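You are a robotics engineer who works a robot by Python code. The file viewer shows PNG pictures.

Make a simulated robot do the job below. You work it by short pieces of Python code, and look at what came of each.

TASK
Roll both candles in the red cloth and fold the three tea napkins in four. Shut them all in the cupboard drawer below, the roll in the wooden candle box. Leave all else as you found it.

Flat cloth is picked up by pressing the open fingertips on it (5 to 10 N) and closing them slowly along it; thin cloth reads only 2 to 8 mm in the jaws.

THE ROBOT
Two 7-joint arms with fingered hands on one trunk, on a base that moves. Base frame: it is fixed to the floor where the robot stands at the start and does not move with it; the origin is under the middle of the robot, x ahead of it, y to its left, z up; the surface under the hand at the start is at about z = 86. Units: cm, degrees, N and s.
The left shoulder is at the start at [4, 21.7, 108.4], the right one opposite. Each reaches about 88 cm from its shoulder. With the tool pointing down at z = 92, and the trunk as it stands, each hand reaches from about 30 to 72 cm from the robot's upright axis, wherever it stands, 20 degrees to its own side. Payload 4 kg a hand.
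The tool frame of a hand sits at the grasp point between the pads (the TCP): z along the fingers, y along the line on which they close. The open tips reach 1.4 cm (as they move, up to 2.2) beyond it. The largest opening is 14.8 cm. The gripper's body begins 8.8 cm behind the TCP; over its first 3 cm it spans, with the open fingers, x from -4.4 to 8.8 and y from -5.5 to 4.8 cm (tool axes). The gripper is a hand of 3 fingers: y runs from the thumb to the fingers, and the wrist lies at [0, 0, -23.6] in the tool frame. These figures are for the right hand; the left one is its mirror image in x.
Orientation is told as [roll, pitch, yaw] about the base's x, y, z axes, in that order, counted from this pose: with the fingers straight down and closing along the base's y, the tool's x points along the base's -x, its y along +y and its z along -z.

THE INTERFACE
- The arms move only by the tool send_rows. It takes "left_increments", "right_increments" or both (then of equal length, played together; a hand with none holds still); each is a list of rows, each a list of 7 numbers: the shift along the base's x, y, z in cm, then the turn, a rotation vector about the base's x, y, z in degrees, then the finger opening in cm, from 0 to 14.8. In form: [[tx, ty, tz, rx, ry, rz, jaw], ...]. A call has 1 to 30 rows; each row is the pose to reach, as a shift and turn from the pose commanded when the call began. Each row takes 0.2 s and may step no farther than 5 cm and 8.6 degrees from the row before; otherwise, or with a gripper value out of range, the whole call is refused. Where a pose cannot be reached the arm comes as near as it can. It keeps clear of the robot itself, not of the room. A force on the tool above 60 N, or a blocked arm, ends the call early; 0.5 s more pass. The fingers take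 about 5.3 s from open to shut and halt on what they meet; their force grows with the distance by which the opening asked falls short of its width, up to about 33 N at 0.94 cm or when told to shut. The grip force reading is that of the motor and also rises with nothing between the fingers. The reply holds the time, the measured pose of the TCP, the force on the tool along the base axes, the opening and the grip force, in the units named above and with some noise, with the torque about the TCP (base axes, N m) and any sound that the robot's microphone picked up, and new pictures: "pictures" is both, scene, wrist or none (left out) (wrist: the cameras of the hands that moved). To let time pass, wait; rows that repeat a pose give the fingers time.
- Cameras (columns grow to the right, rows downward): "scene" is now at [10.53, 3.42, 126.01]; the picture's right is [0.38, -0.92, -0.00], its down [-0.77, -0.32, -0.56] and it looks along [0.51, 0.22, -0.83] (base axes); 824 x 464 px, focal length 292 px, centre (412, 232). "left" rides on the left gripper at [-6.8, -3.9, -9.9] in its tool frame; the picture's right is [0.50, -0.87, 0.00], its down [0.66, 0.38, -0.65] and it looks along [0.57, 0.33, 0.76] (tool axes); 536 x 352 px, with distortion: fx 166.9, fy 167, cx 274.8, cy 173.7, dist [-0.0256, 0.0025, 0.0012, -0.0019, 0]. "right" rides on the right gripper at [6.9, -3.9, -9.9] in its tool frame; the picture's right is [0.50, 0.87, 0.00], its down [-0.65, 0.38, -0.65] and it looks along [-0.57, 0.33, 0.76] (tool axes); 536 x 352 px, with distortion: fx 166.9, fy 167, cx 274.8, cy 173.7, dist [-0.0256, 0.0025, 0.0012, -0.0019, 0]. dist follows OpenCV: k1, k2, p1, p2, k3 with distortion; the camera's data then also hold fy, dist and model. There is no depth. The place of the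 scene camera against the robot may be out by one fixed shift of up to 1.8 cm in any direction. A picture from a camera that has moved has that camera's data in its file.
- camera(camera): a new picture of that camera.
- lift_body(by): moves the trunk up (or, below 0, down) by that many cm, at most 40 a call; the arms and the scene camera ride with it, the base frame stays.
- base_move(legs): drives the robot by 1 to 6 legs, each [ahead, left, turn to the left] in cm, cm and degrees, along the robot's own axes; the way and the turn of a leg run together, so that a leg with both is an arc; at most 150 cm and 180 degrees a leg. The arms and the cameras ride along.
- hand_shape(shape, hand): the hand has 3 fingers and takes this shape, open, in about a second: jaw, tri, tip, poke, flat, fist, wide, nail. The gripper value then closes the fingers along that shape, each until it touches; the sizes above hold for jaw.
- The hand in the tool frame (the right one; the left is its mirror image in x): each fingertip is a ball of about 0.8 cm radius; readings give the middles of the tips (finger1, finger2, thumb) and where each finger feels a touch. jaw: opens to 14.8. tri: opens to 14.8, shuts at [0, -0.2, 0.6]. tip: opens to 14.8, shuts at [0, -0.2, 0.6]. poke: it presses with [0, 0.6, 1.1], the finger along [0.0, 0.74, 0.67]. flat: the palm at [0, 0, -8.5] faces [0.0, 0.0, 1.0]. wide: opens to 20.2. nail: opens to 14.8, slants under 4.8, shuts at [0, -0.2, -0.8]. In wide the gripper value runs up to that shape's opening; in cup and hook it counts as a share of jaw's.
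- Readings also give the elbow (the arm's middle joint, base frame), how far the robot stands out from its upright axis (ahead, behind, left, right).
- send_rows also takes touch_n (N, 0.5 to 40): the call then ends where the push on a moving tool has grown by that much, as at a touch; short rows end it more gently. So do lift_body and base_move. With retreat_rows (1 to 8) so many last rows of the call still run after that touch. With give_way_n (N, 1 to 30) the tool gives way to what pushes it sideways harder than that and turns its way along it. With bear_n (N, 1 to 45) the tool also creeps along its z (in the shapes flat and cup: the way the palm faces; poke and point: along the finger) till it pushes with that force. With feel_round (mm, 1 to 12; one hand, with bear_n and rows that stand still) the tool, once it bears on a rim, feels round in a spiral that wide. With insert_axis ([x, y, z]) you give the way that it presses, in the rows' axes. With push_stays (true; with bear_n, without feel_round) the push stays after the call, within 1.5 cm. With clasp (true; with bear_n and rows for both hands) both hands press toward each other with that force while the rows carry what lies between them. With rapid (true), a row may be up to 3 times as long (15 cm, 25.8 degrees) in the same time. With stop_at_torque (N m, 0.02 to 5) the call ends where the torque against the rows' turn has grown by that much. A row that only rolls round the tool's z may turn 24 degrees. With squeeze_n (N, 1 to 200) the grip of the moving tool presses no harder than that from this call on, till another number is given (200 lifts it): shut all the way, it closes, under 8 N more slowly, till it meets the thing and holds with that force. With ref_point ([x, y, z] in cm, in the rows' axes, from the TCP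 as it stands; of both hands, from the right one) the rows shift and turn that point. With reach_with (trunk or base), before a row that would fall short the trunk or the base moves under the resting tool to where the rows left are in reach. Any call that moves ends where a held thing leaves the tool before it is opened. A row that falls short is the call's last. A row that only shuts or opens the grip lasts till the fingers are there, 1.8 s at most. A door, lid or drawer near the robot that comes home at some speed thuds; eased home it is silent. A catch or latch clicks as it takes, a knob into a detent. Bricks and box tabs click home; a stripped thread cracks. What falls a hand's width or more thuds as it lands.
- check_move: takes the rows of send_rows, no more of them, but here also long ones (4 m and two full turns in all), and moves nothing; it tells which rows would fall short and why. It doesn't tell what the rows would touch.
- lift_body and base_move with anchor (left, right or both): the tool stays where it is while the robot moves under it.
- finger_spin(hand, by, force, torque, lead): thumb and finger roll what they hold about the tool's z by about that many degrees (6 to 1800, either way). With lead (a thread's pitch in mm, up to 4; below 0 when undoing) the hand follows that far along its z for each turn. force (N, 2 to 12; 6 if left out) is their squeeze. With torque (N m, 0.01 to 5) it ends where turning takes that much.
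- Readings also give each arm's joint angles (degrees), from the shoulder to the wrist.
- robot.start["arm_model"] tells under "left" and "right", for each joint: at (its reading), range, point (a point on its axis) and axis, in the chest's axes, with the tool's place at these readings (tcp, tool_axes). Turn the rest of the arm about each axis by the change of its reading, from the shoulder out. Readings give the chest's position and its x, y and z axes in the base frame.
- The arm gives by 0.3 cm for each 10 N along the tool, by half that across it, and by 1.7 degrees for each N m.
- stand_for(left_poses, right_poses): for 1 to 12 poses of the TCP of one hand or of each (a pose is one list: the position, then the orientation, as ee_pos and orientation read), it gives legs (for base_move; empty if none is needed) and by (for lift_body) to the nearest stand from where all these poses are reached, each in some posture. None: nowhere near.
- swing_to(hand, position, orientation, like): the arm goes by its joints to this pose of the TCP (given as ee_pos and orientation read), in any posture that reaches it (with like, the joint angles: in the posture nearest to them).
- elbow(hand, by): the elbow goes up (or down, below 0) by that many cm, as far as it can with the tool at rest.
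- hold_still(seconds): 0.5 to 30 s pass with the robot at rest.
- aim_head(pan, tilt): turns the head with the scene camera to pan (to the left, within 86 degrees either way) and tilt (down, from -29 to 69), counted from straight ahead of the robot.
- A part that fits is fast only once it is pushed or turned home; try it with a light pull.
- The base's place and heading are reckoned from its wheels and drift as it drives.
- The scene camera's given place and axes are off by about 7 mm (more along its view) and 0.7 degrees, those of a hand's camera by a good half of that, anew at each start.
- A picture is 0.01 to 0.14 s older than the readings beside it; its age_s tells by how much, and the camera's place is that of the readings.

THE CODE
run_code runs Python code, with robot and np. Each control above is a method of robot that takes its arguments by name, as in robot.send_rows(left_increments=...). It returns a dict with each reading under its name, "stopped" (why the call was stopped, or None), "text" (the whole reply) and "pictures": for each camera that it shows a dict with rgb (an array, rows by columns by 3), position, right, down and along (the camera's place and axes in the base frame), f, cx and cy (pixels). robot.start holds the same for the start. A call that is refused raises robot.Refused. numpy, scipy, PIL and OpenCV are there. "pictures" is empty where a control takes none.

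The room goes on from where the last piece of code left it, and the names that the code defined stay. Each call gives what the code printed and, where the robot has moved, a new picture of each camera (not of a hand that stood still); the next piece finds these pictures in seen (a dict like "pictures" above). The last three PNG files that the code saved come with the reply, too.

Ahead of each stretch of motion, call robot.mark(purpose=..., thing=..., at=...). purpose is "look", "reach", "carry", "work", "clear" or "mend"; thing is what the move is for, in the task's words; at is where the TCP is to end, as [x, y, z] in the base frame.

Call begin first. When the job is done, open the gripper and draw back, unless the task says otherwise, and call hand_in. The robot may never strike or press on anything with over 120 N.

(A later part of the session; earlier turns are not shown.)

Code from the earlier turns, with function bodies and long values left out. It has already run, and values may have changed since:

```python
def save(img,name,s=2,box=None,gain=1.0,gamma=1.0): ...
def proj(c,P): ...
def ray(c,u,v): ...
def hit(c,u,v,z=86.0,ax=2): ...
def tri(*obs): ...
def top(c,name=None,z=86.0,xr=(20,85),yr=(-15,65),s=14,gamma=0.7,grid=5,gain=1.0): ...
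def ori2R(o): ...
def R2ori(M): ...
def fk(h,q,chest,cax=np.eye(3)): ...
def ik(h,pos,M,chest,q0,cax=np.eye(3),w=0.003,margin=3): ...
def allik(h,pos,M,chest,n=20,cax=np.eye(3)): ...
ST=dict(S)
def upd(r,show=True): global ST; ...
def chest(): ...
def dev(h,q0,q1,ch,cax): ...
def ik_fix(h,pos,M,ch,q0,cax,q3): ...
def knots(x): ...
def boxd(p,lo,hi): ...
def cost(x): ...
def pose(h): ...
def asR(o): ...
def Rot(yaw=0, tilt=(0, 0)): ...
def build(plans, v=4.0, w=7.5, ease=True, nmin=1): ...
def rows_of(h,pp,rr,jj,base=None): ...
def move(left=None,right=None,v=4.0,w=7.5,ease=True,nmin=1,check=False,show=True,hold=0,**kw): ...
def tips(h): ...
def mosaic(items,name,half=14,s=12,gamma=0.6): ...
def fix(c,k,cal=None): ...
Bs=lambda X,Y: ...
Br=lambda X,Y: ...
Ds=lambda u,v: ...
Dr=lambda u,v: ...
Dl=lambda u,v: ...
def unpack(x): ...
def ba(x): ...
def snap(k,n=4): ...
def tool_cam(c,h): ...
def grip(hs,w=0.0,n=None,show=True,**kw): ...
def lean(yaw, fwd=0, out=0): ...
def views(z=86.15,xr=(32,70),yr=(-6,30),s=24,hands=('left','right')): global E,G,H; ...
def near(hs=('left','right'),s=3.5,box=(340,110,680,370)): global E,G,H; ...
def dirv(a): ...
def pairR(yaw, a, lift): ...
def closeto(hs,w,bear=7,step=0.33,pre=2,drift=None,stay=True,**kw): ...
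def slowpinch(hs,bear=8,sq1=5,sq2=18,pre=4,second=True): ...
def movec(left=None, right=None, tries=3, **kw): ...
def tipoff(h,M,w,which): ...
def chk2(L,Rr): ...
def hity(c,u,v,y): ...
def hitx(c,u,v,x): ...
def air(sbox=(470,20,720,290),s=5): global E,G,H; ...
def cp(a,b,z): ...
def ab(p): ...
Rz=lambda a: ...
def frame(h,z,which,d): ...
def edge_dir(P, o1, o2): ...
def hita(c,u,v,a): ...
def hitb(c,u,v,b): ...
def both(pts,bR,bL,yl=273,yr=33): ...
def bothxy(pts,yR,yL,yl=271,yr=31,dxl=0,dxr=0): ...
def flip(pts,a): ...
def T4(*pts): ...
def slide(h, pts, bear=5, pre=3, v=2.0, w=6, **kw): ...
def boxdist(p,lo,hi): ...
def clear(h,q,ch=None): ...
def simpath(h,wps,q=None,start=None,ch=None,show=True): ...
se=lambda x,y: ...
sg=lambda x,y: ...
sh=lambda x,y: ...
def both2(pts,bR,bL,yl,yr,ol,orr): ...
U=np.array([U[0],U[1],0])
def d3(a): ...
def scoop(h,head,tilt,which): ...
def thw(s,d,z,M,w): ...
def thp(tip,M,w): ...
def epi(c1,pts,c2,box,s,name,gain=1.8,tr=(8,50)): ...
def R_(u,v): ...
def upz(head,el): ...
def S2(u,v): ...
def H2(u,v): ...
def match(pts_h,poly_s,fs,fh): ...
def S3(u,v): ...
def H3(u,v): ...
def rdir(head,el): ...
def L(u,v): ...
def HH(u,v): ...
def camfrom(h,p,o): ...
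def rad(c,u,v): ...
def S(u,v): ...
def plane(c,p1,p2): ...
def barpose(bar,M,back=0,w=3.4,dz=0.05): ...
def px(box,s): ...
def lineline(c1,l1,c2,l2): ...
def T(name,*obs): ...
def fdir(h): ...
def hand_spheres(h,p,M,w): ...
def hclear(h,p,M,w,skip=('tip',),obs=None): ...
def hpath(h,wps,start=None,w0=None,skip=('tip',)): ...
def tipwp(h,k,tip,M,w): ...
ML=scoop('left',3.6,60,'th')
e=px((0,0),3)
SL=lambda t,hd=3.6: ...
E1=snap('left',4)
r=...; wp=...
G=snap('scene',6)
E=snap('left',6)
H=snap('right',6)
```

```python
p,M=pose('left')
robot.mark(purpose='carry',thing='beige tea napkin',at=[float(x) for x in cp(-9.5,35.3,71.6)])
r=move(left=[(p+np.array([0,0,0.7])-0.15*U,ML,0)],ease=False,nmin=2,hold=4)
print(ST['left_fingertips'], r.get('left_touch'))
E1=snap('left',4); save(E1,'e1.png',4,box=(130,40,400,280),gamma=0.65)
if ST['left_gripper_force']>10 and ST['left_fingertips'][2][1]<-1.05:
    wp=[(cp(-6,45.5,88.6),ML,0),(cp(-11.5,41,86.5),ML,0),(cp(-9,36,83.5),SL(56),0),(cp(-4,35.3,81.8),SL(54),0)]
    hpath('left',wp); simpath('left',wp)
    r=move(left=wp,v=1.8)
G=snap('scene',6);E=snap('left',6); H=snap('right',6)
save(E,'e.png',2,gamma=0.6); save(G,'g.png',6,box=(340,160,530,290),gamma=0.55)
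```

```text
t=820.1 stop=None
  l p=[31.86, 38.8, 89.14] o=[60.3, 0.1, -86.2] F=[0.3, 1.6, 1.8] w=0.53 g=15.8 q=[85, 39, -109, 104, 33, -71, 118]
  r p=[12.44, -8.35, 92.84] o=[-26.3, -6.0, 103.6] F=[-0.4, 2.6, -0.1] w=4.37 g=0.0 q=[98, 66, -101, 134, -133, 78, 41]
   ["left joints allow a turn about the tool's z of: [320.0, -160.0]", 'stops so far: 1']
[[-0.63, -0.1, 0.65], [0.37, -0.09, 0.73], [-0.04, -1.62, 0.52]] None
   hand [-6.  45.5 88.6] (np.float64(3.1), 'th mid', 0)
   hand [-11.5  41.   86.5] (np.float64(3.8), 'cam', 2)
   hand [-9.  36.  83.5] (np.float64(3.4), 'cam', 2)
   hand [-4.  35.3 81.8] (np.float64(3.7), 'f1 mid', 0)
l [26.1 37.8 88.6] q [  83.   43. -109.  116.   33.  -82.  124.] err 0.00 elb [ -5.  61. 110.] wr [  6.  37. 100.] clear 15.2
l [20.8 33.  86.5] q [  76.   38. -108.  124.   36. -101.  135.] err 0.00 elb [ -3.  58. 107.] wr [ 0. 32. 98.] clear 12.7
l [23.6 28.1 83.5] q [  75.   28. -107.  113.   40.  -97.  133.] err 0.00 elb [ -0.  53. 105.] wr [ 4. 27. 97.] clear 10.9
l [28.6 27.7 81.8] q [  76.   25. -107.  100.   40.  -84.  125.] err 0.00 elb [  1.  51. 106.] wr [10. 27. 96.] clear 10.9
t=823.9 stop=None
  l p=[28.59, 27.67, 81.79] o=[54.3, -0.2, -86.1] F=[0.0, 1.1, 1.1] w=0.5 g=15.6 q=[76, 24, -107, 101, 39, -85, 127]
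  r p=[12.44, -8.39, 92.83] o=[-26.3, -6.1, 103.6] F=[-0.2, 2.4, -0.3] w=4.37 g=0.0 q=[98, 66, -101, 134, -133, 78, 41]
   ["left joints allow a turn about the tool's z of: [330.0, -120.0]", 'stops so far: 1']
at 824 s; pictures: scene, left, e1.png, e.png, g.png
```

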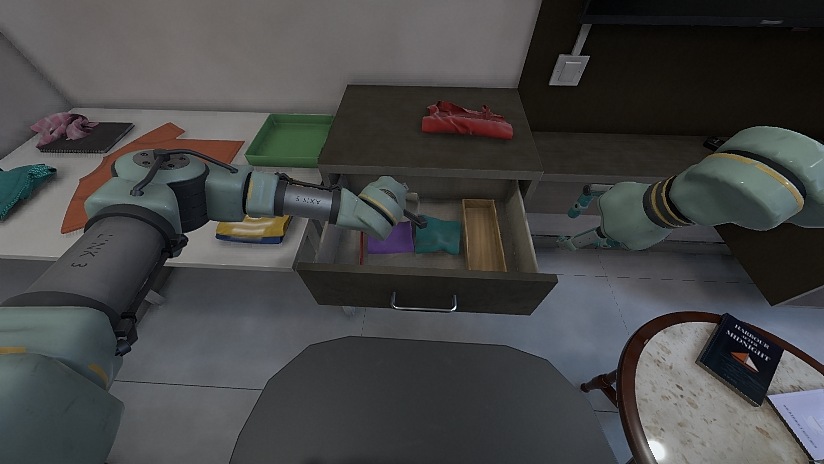

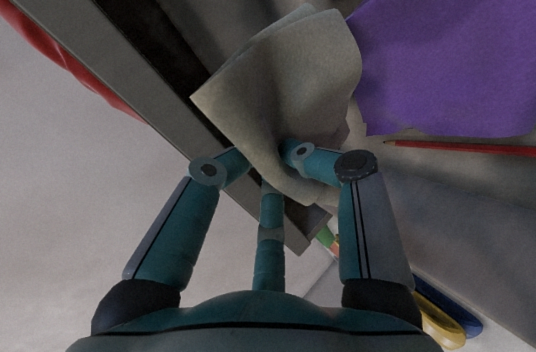

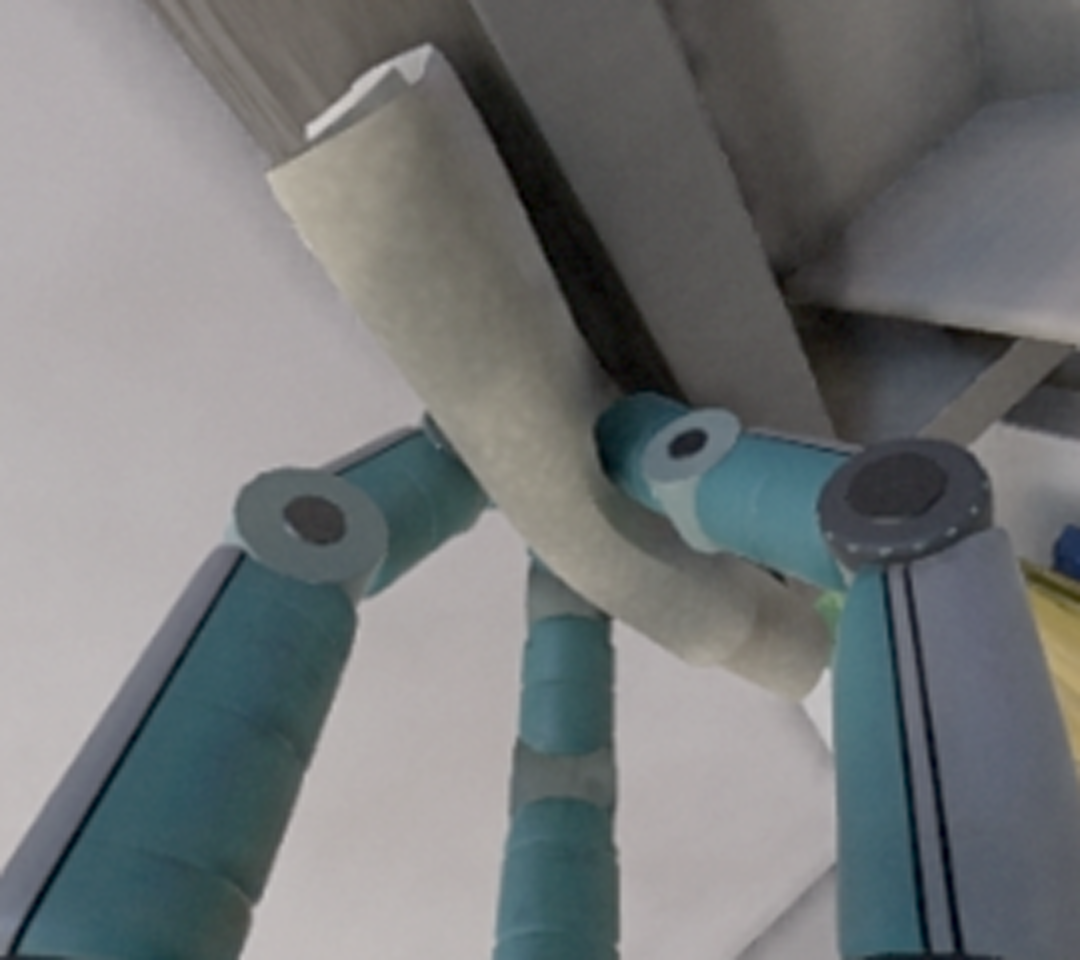

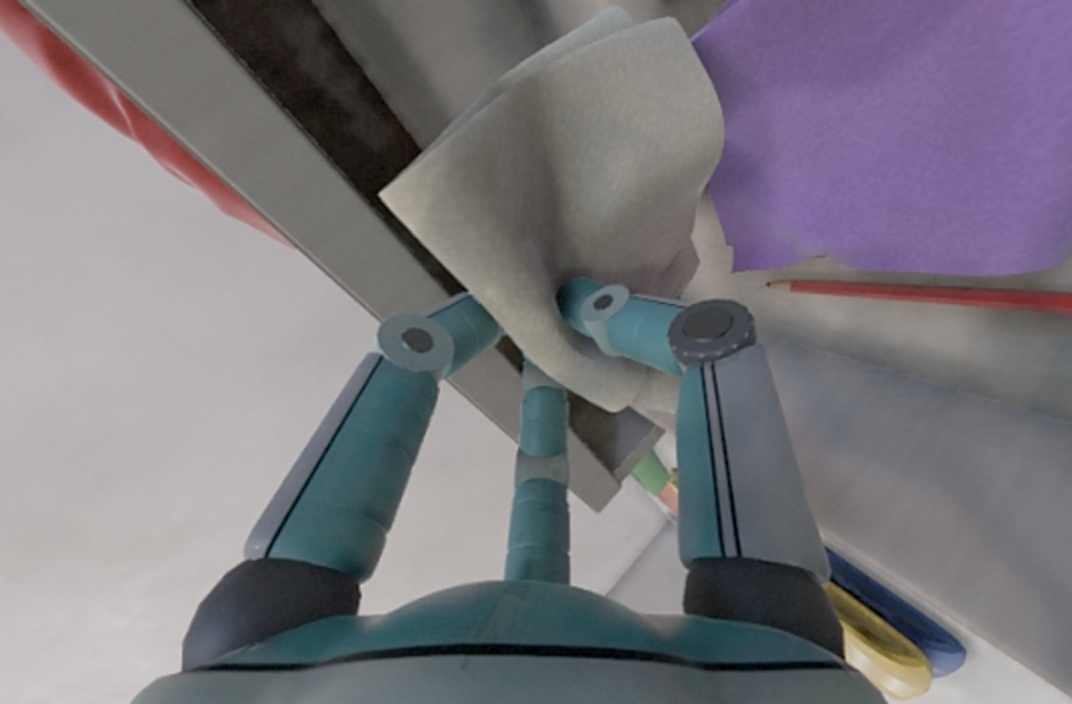

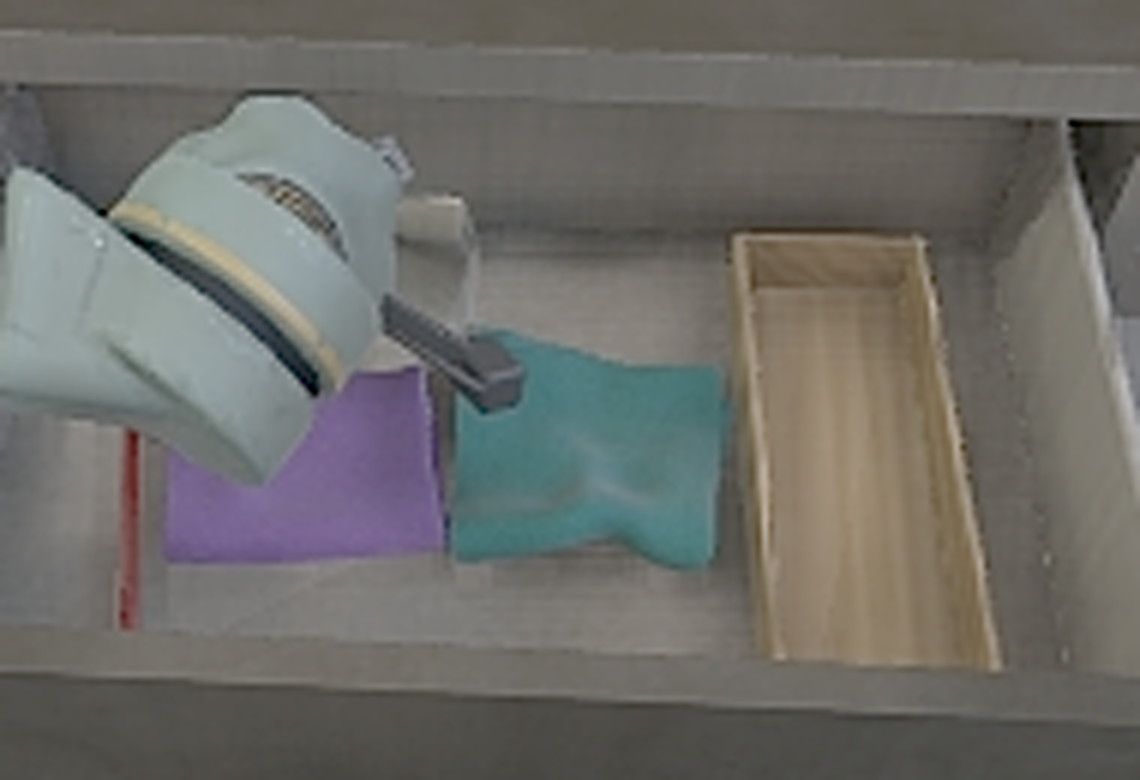

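```python
g4=px((340,160),6); e2=px((0,0),2)
T('beige free right corner (lower layer)',(G,*g4(425,365)),(E,*e2(672,18)))
T('beige free right corner (upper layer)',(G,*g4(478,325)),(E,*e2(615,6)))
T('beige closed right corner',(G,*g4(468,238)),(E,*e2(380,195)))
print([ab(hitb(E,*e2(*q),b)) for q,b in (((722,140),33),((695,240),39),((697,262),41))])
print('purple far',ab(hit(E,*e2(735,272),68.6)),ab(hit(E,*e2(705,185),68.8)))
```

```text
beige free right corner (lower layer) [57.63 36.15 -4.09] [0.16 0.16]
beige free right corner (upper layer) [5.000e-02 2.847e+01 6.948e+01] [0.04 0.04]
beige closed right corner [-7.55 28.69 83.46] [0.05 0.05]
[array([-6.94, 33.  , 74.03]), array([-2.35, 39.  , 71.54]), array([-1.55, 41.  , 71.05])]
purple far [-1.92 43.71 68.6 ] [-1.48 37.46 68.8 ]
at 824 s; pictures: none, as the robot has not moved
```

```python
wp=[(cp(-2.7,35.3,79.6),SL(52),0),(cp(-3.3,35.3,78.1),SL(48),0),(cp(-5.8,35.3,76.1),SL(41),0),(cp(-8.5,35.3,73.8),SL(33),0),(cp(-10.5,35.3,71.5),SL(26),0)]
hpath('left',wp); simpath('left',wp)
r=move(left=wp,v=1.3,w=4)
G=snap('scene',6);E=snap('left',6); H=snap('right',6)
save(E,'e.png',2,gamma=0.55); save(G,'g.png',6,box=(340,160,530,290),gamma=0.55)
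```

```text
hand [-2.7 35.3 79.6] (np.float64(2.6), 'f1 mid', 0)
   hand [-3.3 35.3 78.1] (np.float64(2.6), 'f1 mid', 0)
   hand [-5.8 35.3 76.1] (np.float64(3.6), 'f1 kn', 0)
   hand [-8.5 35.3 73.8] (np.float64(4.0), 'body', 2)
   hand [-10.5  35.3  71.5] (np.float64(2.6), 'th mid', 5)
l [29.9 27.8 79.6] q [  76.   23. -109.   94.   39.  -78.  123.] err 0.00 elb [  1.  50. 106.] wr [11. 27. 94.] clear 11.2
l [29.3 27.8 78.1] q [  76.   23. -109.   93.   43.  -76.  120.] err 0.00 elb [  1.  50. 106.] wr [12. 27. 94.] clear 11.0
l [26.8 27.6 76.1] q [  77.   23. -110.   94.   50.  -75.  118.] err 0.00 elb [  1.  50. 106.] wr [11. 27. 94.] clear 10.1
l [24.1 27.5 73.8] q [  77.   23. -111.   94.   59.  -74.  114.] err 0.00 elb [  1.  50. 106.] wr [11. 27. 94.] clear 9.1
l [22.1 27.4 71.5] q [  76.   22. -111.   92.   66.  -72.  109.] err 0.00 elb [  1.  49. 105.] wr [12. 27. 93.] clear 8.2
t=827.2 stop=None
  l p=[22.19, 27.37, 71.51] o=[25.8, 0.0, -86.5] F=[0.2, 0.0, 0.7] w=0.5 g=16.1 q=[76, 21, -112, 92, 65, -72, 110]
  r p=[12.44, -8.38, 92.83] o=[-26.3, -6.1, 103.6] F=[-0.3, 2.6, -1.0] w=4.37 g=0.0 q=[98, 66, -101, 134, -133, 78, 41]
   ["left joints allow a turn about the tool's z of: [300.0, -70.0]", 'stops so far: 1']
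at 827 s; pictures: scene, left, e.png, g.png
```

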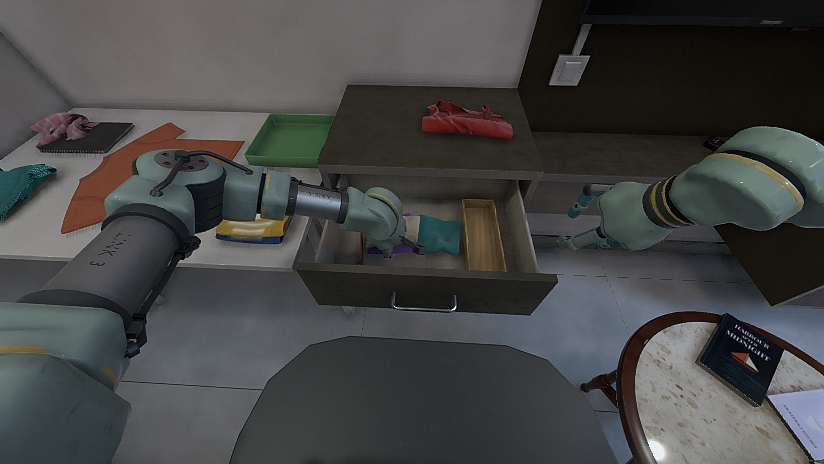

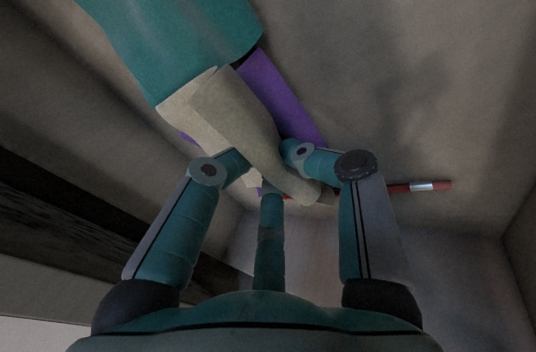

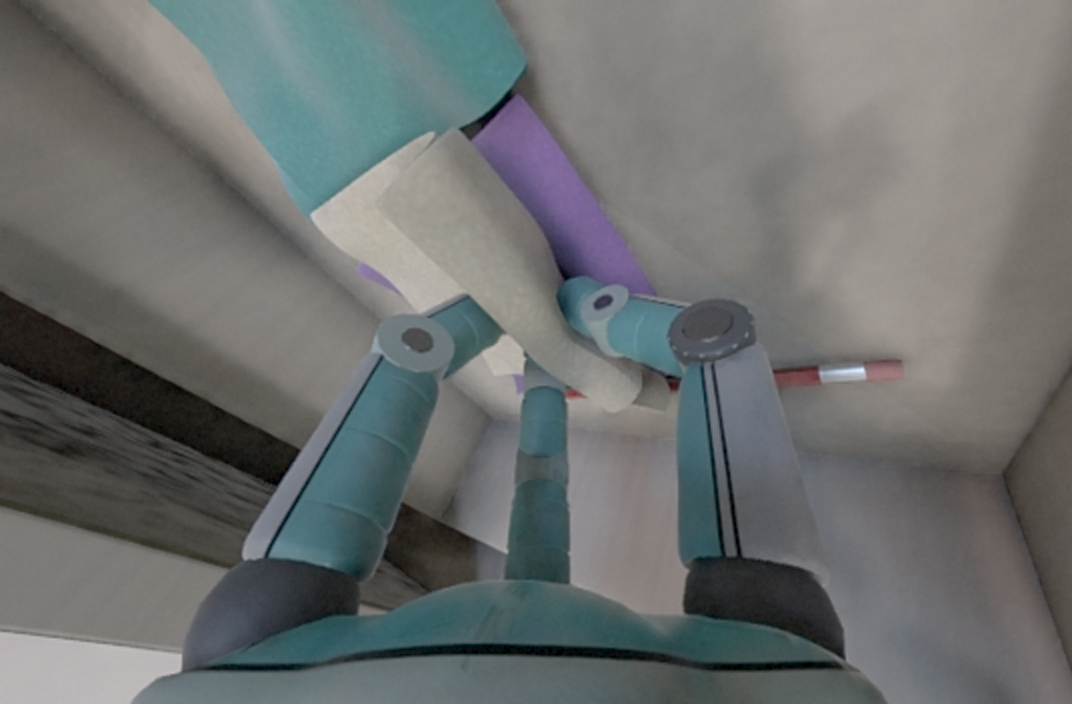

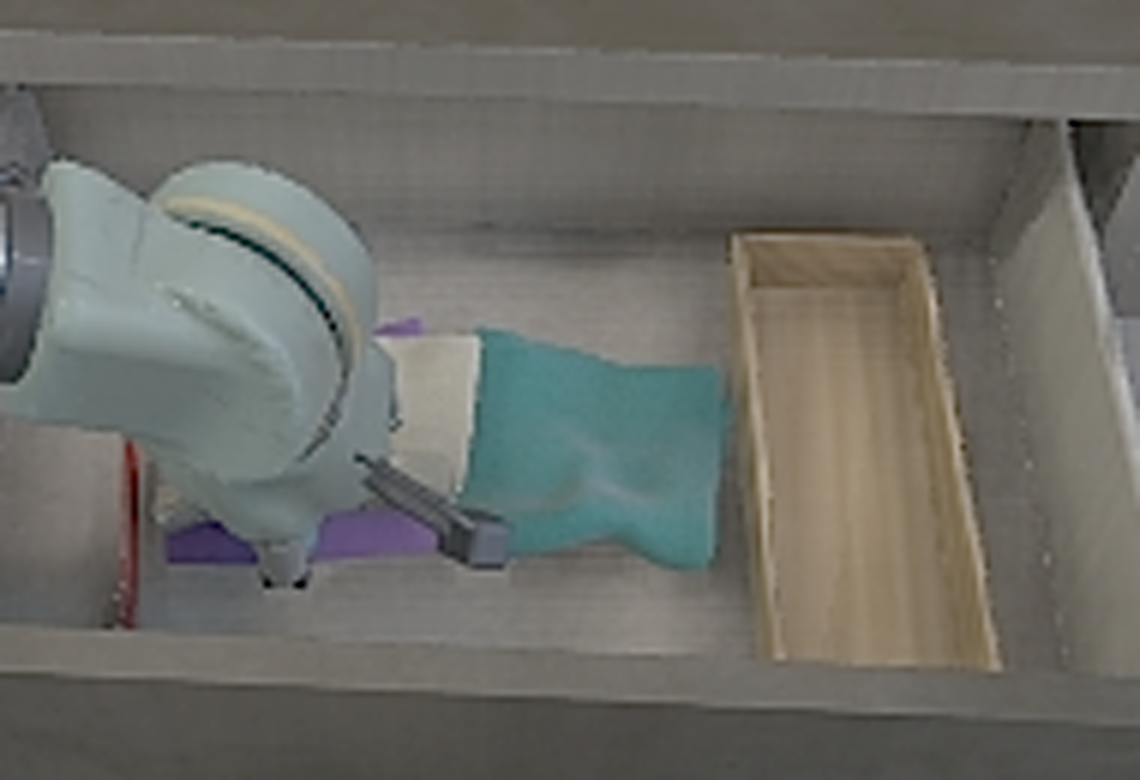

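```python
robot.mark(purpose='clear',thing='beige tea napkin',at=[float(x) for x in cp(-12,30,79)])
r=move(left=[(cp(-11.1,35.3,72.3),SL(24),6.0)],ease=False,show=False)
wp=[(cp(-12,35.2,75.5),SL(23),6.0),(cp(-12,30,79),SL(20),4.0)]
hpath('left',wp); simpath('left',wp)
r=move(left=wp,v=2.2)
G=snap('scene',6);E=snap('left',6); H=snap('right',6)
save(E,'e.png',3,gamma=0.55); save(G,'g.png',6,box=(340,160,530,290),gamma=0.55)
```

```text
hand [-12.   35.2  75.5] (np.float64(2.9), 'cam', 2)
   hand [-12.  30.  79.] (np.float64(3.1), 'cam', 2)
l [20.7 27.2 75.5] q [  82.   23. -112.   98.   74.  -75.  110.] err 0.00 elb [  2.  50. 109.] wr [11. 27. 97.] clear 9.8
l [20.9 22.  79. ] q [  86.   16. -110.   94.   85.  -79.  110.] err 0.00 elb [  4.  46. 111.] wr [ 13.  21. 101.] clear 12.3
t=831.7 stop=None
  l p=[20.96, 22.04, 79.0] o=[19.8, 0.0, -86.5] F=[0.3, 0.9, 0.8] w=3.96 g=0.0 q=[86, 16, -109, 95, 85, -80, 110]
  r p=[12.44, -8.38, 92.83] o=[-26.3, -6.1, 103.6] F=[-0.5, 2.6, -1.1] w=4.37 g=0.0 q=[98, 66, -101, 134, -133, 78, 41]
   ["left joints allow a turn about the tool's z of: [280.0, -60.0]", 'stops so far: 1']
at 832 s; pictures: scene, left, e.png, g.png
```

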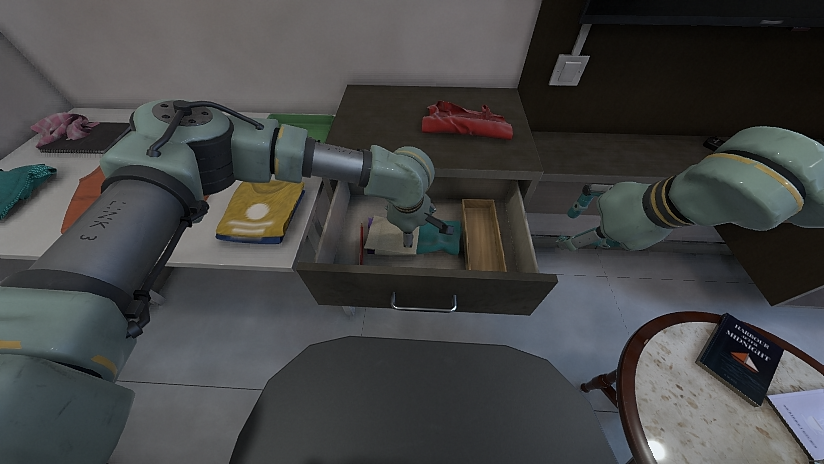

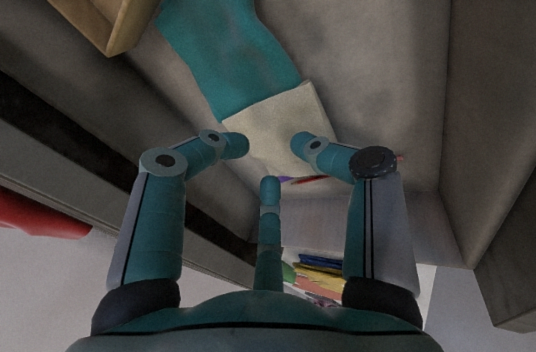

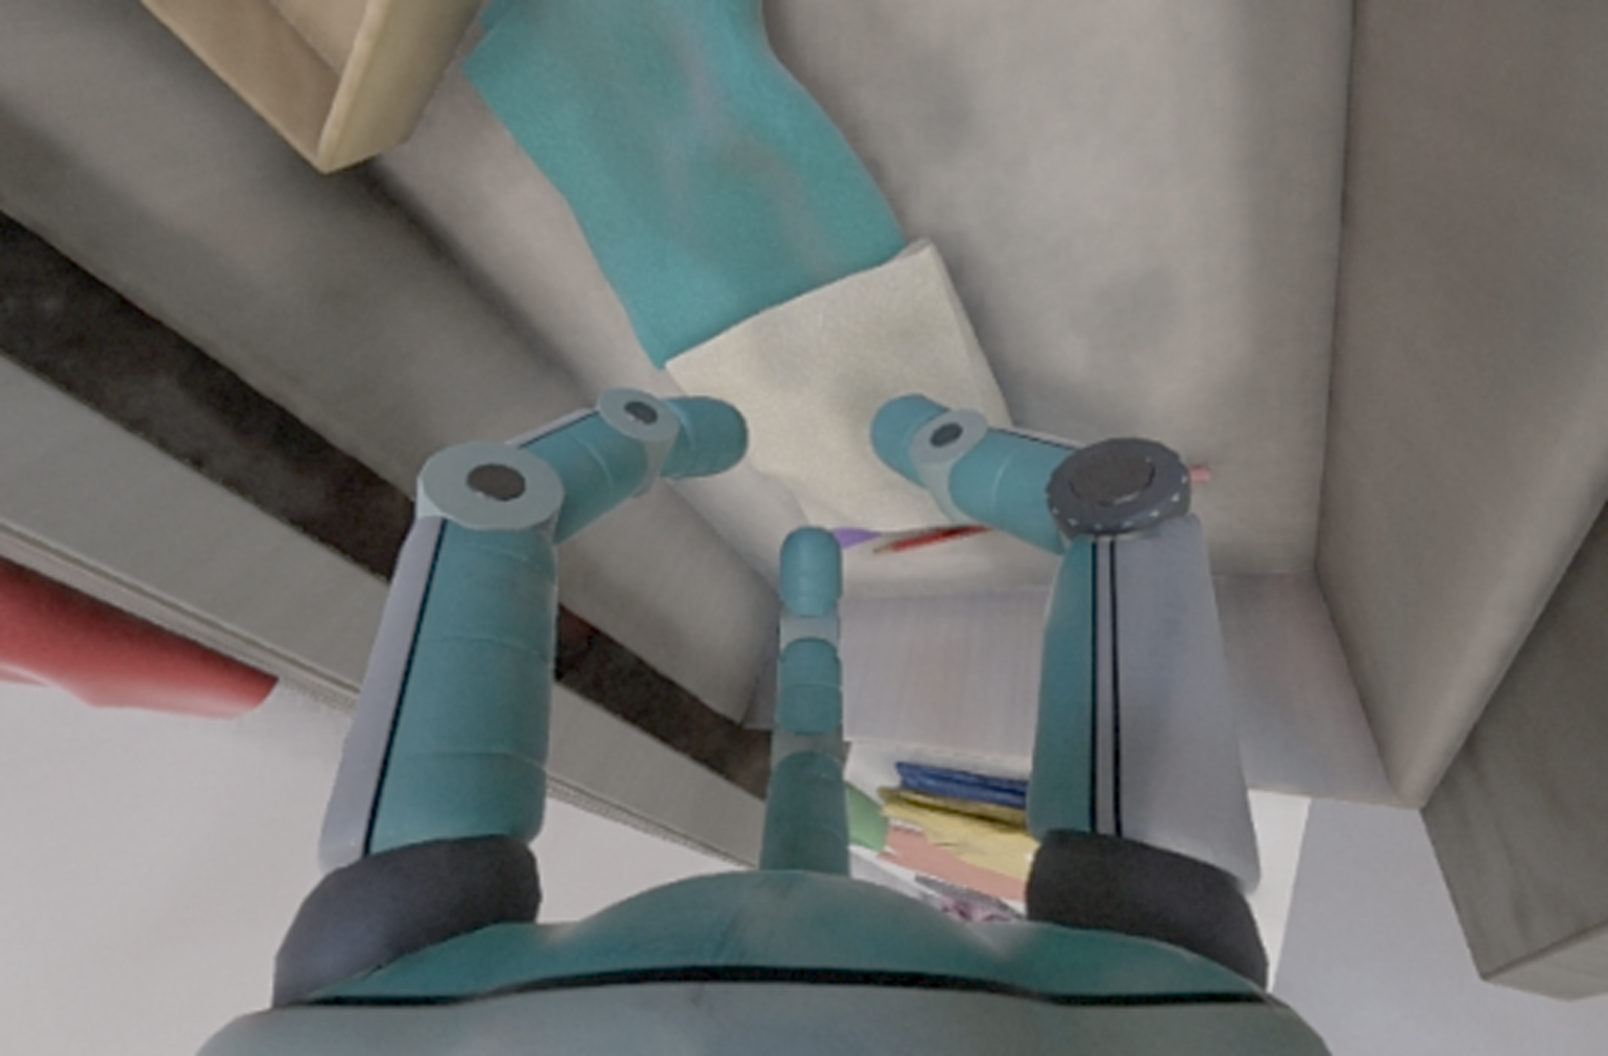

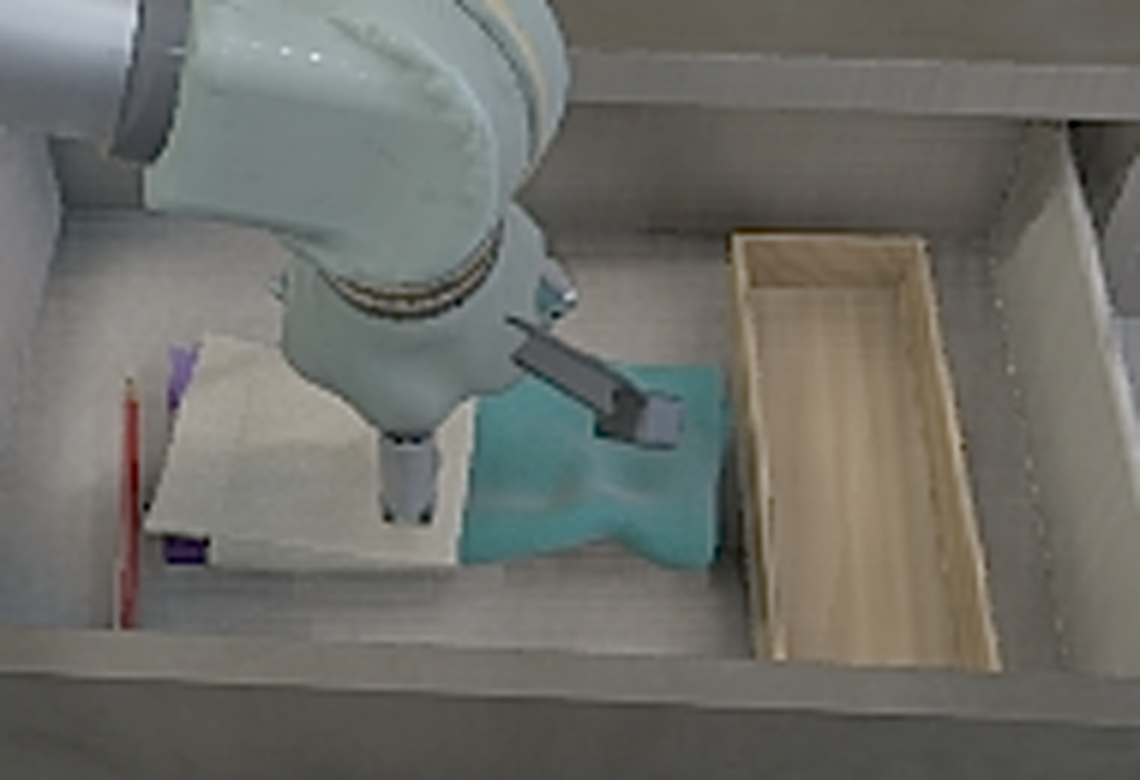

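```python
T('teal dent',(G,*g4(612,540)),(E,*e(772,55)))
T('beige front right',(G,*g4(458,562)),(E,*e(928,240)))
print('front wall floor edge',[ab(hit(E,*e(*q),68.1)) for q in ((1352,10),(1330,400),(1313,570))])
G=snap('scene',12); H=snap('right',10)
save(G,'g.png',12,box=(405,85,530,150),gamma=0.6)
save(H,'h.png',6,box=(0,0,150,130),gamma=0.6)
top(G,'t.png',z=87.5,xr=(32,66),yr=(-10,32),s=26,gamma=0.6)
import os; print(sorted(os.listdir('.'))[:80]); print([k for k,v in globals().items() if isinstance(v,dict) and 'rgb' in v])
```

```text
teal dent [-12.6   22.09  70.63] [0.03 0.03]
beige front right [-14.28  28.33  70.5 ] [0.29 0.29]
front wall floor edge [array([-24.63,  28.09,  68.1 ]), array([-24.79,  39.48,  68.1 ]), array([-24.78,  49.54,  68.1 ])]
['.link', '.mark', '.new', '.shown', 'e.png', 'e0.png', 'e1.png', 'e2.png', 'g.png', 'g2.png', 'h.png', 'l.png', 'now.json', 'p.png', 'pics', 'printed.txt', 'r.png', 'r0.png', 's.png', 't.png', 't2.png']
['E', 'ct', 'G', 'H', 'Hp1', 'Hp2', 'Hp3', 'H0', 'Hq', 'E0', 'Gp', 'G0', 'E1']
at 832 s; pictures: g.png, h.png, t.png
```

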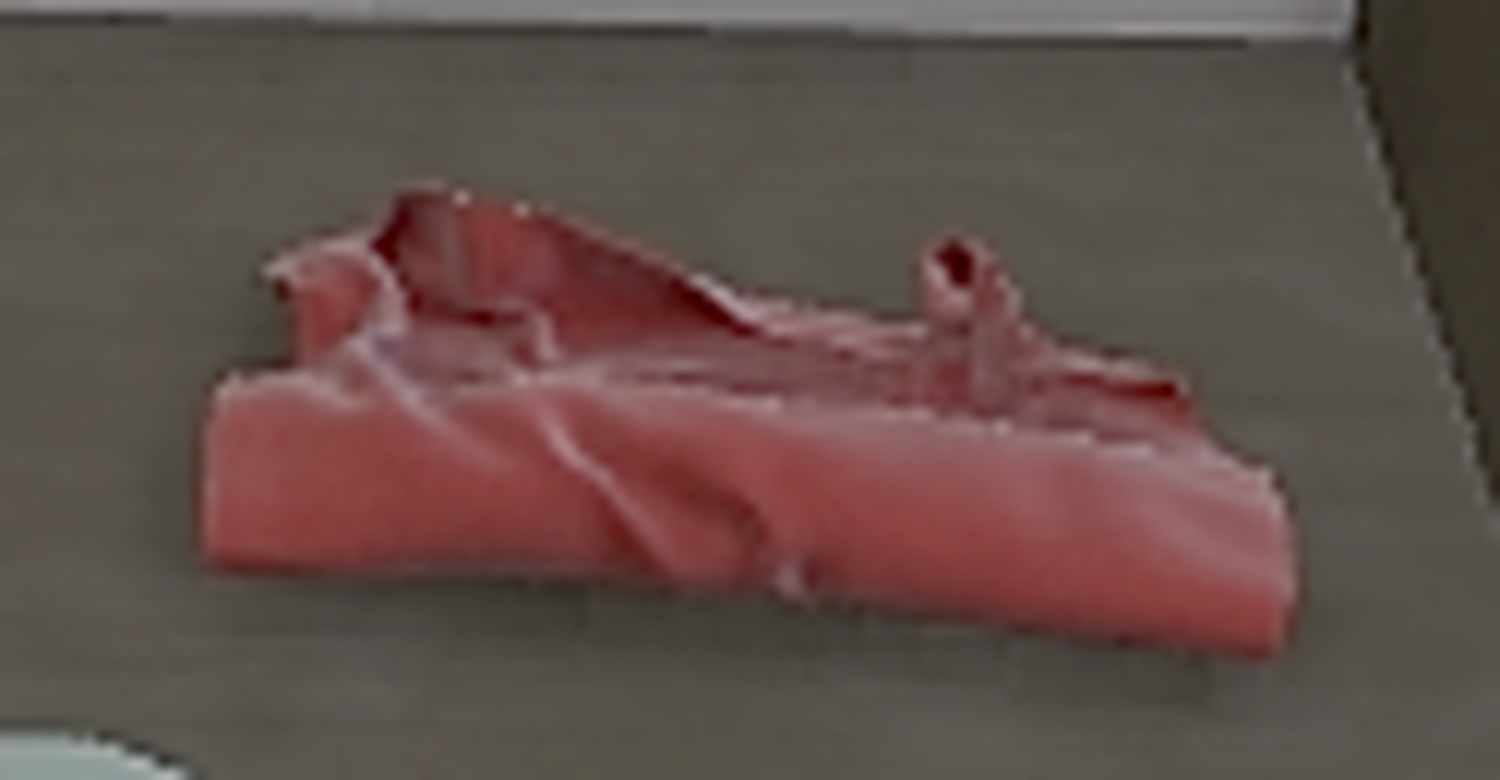

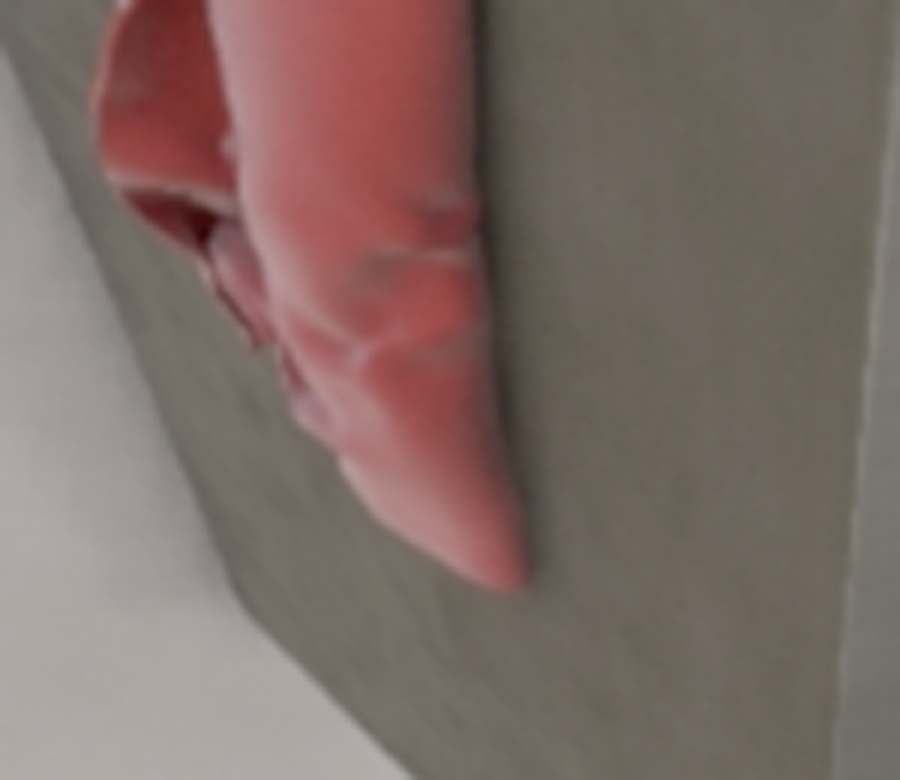

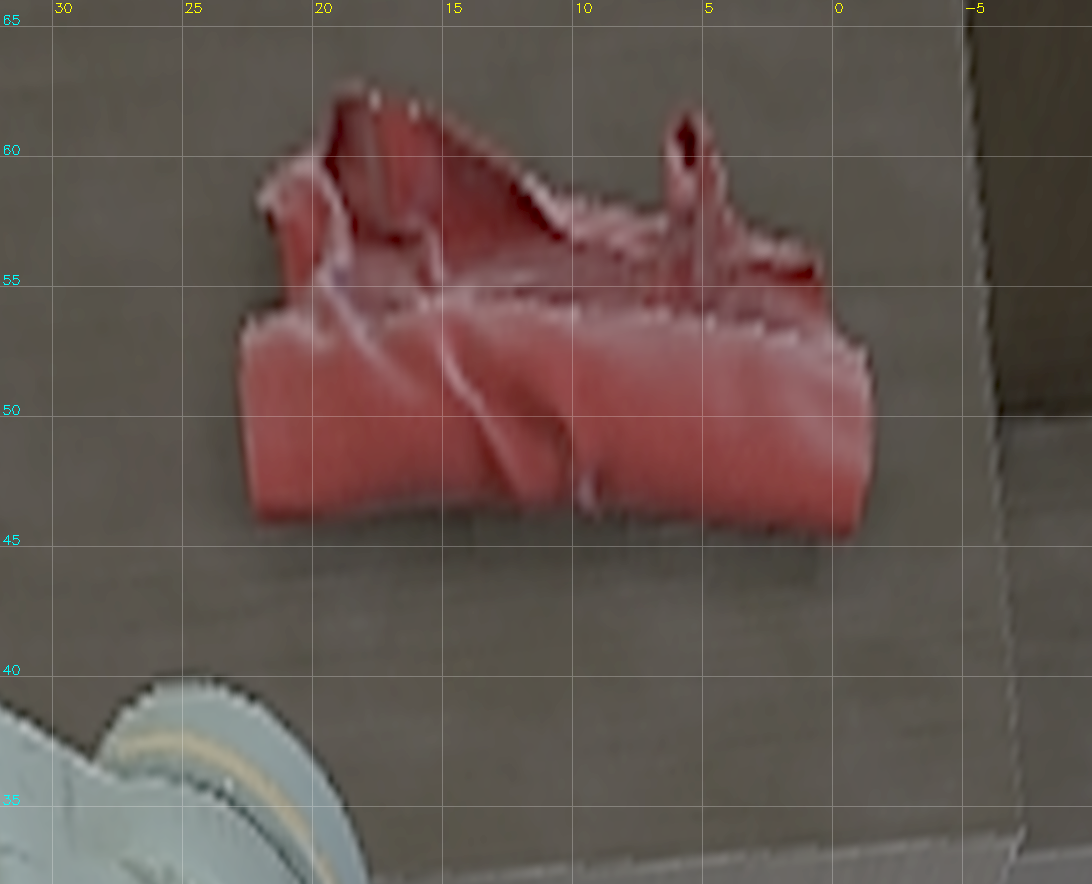

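```python
camL=dict(E); camL.update(position=np.array([-6.8,-3.9,-9.9]),right=np.array([0.5,-0.866,0]),down=np.array([0.658,0.38,-0.65]),along=np.array([0.565,0.326,0.758]))
p,M=pose('left')
camL.update(position=M.T@(E['position']-p),right=M.T@E['right'],down=M.T@E['down'],along=M.T@E['along'])
for w,kn,dip in ((6.74,(1183,468),(1006,410)),(5.47,(1155,473),(980,421)),(3.96,(1113,483),(945,433))):
    for off in (-0.9,):
        print(w,'knuckle',hit(camL,*e(*kn),off,0),'dip',hit(camL,*e(*dip),-0.75,0),'tip r',w/2+0.8)
print('closed',hit(camL,*e2(683,328),-0.9,0),hit(camL,*e2(588,305),-0.75,0))
ch=np.array(ST['chest position']); 
for dx,dy in ((10,0),(10,-4),(11.5,-4)):
    c=ch+dx*d3(3.9)+dy*d3(93.9); print('chest',c.round(1))
    sh=c-ch; p0,M0=pose('right')
    for f in (30,38):
        Mk=lean(93.6,f,0)
        wps=[(cp(10,17,96),Mk,6),(cp(22,17,93),Mk,6),(cp(22,17,89.2),Mk,6),(cp(10,17,89.2),Mk,6)]
        simpath('right',wps,start=(p0+sh,M0),ch=c)
```

```text
6.74 knuckle [-0.9  -6.42 -4.63] dip [-0.75 -4.88 -1.39] tip r 4.17
5.47 knuckle [-0.9  -6.11 -4.53] dip [-0.75 -4.36 -1.36] tip r 3.535
3.96 knuckle [-0.9  -5.61 -4.42] dip [-0.75 -3.66 -1.22] tip r 2.7800000000000002
closed [-0.9  -4.51 -3.91] [-0.75 -2.27 -1.06]
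chest [-23.5  15.  114.6]
r [43.6 10.2 96. ] q [  98.   20. -100.   81. -133.   84.   42.] err 0.00 elb [ 17. -14. 119.] wr [ 32.  10. 116.] clear 25.3
r [55.6 10.9 93. ] q [  89.   -6.  -91.   12. -119.   71.    1.] err 0.10 elb [ 17.   3. 114.] wr [ 44.  10. 113.] clear 22.5
r [55.6 10.9 89.2] q [  85.   -6.  -91.   11. -119.   67.    3.] err 0.25 elb [ 17.   3. 112.] wr [ 44.  10. 110.] clear 18.7
r [43.6 10.2 89.2] q [  90.   20. -100.   81. -140.   80.   46.] err 0.00 elb [ 17. -14. 114.] wr [ 32.  10. 110.] clear 18.8
r [43.6 10.2 96. ] q [  96.   22. -100.   89. -145.   82.   52.] err 0.00 elb [ 17. -15. 118.] wr [ 29.   9. 115.] clear 24.2
r [55.6 10.9 93. ] q [  88.    7.  -94.   43. -132.   67.   27.] err 0.00 elb [ 18.  -5. 113.] wr [ 41.  10. 112.] clear 21.1
r [55.6 10.9 89.2] q [  85.    6.  -94.   41. -133.   63.   29.] err 0.00 elb [ 18.  -5. 111.] wr [ 41.  10. 108.] clear 17.3
r [43.6 10.2 89.2] q [  89.   22. -101.   88. -151.   79.   56.] err 0.00 elb [ 17. -15. 113.] wr [ 29.   9. 108.] clear 17.3
chest [-23.3  11.  114.6]
r [43.6 10.2 96. ] q [  97.   15. -100.   78. -134.   85.   44.] err 0.00 elb [ 18. -14. 119.] wr [ 32.  10. 116.] clear 25.3
r [55.6 10.9 93. ] q [  89.  -10.  -91.   11. -121.   71.    5.] err 0.83 elb [ 16.   1. 114.] wr [ 43.  10. 113.] clear 22.4
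r [55.6 10.9 89.2] q [  85.  -10.  -91.   11. -122.   67.    7.] err 0.99 elb [ 16.   1. 112.] wr [ 43.  10. 109.] clear 18.7
r [43.6 10.2 89.2] q [  90.   14. -100.   77. -140.   81.   47.] err 0.00 elb [ 18. -14. 114.] wr [ 32.  10. 110.] clear 18.8
r [43.6 10.2 96. ] q [  96.   17. -100.   86. -145.   84.   53.] err 0.00 elb [ 18. -16. 118.] wr [ 29.   9. 115.] clear 24.2
r [55.6 10.9 93. ] q [  88.    0.  -94.   36. -133.   67.   26.] err 0.00 elb [ 18.  -5. 113.] wr [ 41.  10. 112.] clear 21.1
r [55.6 10.9 89.2] q [  84.   -1.  -94.   34. -133.   63.   28.] err 0.00 elb [ 18.  -5. 111.] wr [ 41.  10. 108.] clear 17.3
r [43.6 10.2 89.2] q [  89.   16. -101.   85. -151.   81.   57.] err 0.00 elb [ 18. -16. 113.] wr [ 29.   9. 108.] clear 17.3
chest [-21.8  11.1 114.6]
r [43.6 10.2 96. ] q [  98.   16. -100.   82. -135.   86.   46.] err 0.00 elb [ 19. -15. 119.] wr [ 32.  10. 116.] clear 25.2
r [55.6 10.9 93. ] q [  89.   -4.  -94.   25. -123.   73.   13.] err 0.01 elb [ 19.  -2. 114.] wr [ 44.  10. 113.] clear 22.6
r [55.6 10.9 89.2] q [  86.   -6.  -93.   21. -124.   69.   13.] err 0.00 elb [ 19.  -1. 112.] wr [ 44.  10. 110.] clear 18.8
r [43.6 10.2 89.2] q [  90.   16. -101.   82. -141.   82.   50.] err 0.00 elb [ 19. -15. 114.] wr [ 32.  10. 110.] clear 18.8
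r [43.6 10.2 96. ] q [  97.   18. -101.   90. -146.   86.   55.] err 0.00 elb [ 19. -16. 118.] wr [ 29.   9. 115.] clear 24.2
r [55.6 10.9 93. ] q [  89.    4.  -95.   46. -136.   69.   32.] err 0.00 elb [ 20.  -8. 114.] wr [ 41.  10. 112.] clear 21.1
r [55.6 10.9 89.2] q [  85.    4.  -95.   44. -137.   66.   34.] err 0.00 elb [ 19.  -7. 111.] wr [ 41.  10. 108.] clear 17.3
r [43.6 10.2 89.2] q [  89.   17. -102.   89. -153.   82.   59.] err 0.00 elb [ 19. -16. 114.] wr [ 29.   9. 108.] clear 17.3
at 832 s; pictures: none, as the robot has not moved
```

```python
M5=SL(6)
wp=[(cp(-11.3,22.2,74),M5,1.6)]
hpath('left',wp); simpath('left',wp+[(cp(-11.3,22.2,69.8),M5,1.6)])
robot.mark(purpose='work',thing='teal tea napkin',at=[float(x) for x in cp(-11.3,22.2,70)])
r=move(left=[(cp(-11.4,24,76),SL(9),2.2),(cp(-11.3,22.2,72.6),M5,1.6)],v=2.2,show=False)
r=move(left=[(cp(-11.3,22.2,69.5),M5,1.6)],v=0.5,ease=False,touch_n=3)
print([ab(t) for t in tips('left')])
E=snap('left',6); save(E,'e.png',2,gamma=0.55)
```

```text
hand [-11.3  22.2  74. ] (np.float64(5.2), 'th kn', 2)
l [22.1 14.2 74. ] q [  78.    0. -104.   63.  103.  -82.   90.] err 0.00 elb [  4.  36. 106.] wr [20. 14. 97.] clear 14.7
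l [22.1 14.2 69.8] q [  73.   -2. -105.   56.  100.  -78.   86.] err 0.00 elb [  3.  34. 104.] wr [20. 14. 93.] clear 12.8
t=835.9 stop=stopped in row 7 (left hand): the force on the tool changed by as much as was asked; the commanded pose now lies on the row's line, as far along as the tool got
  l p=[22.17, 14.17, 69.87] o=[5.9, -0.1, -86.6] F=[-0.3, -0.1, 1.9] w=1.61 g=0.1 q=[73, -1, -105, 58, 99, -78, 86]
  r p=[12.48, -8.39, 92.8] o=[-26.2, -6.1, 103.7] F=[-0.5, 2.3, -1.1] w=4.37 g=0.2 q=[98, 66, -101, 134, -133, 78, 41]
   ["left joints allow a turn about the tool's z of: [260.0, -100.0]", 'stops so far: 1', "stopped in row 7 (left hand): the force on the tool changed by as much as was asked; the commanded pose now lies on the row's line, as far along as the tool got"]
[array([-10.36,  20.75,  69.39]), array([-10.31,  23.58,  69.3 ]), array([-12.72,  22.12,  69.1 ])]
at 836 s; pictures: scene, left, e.png
```

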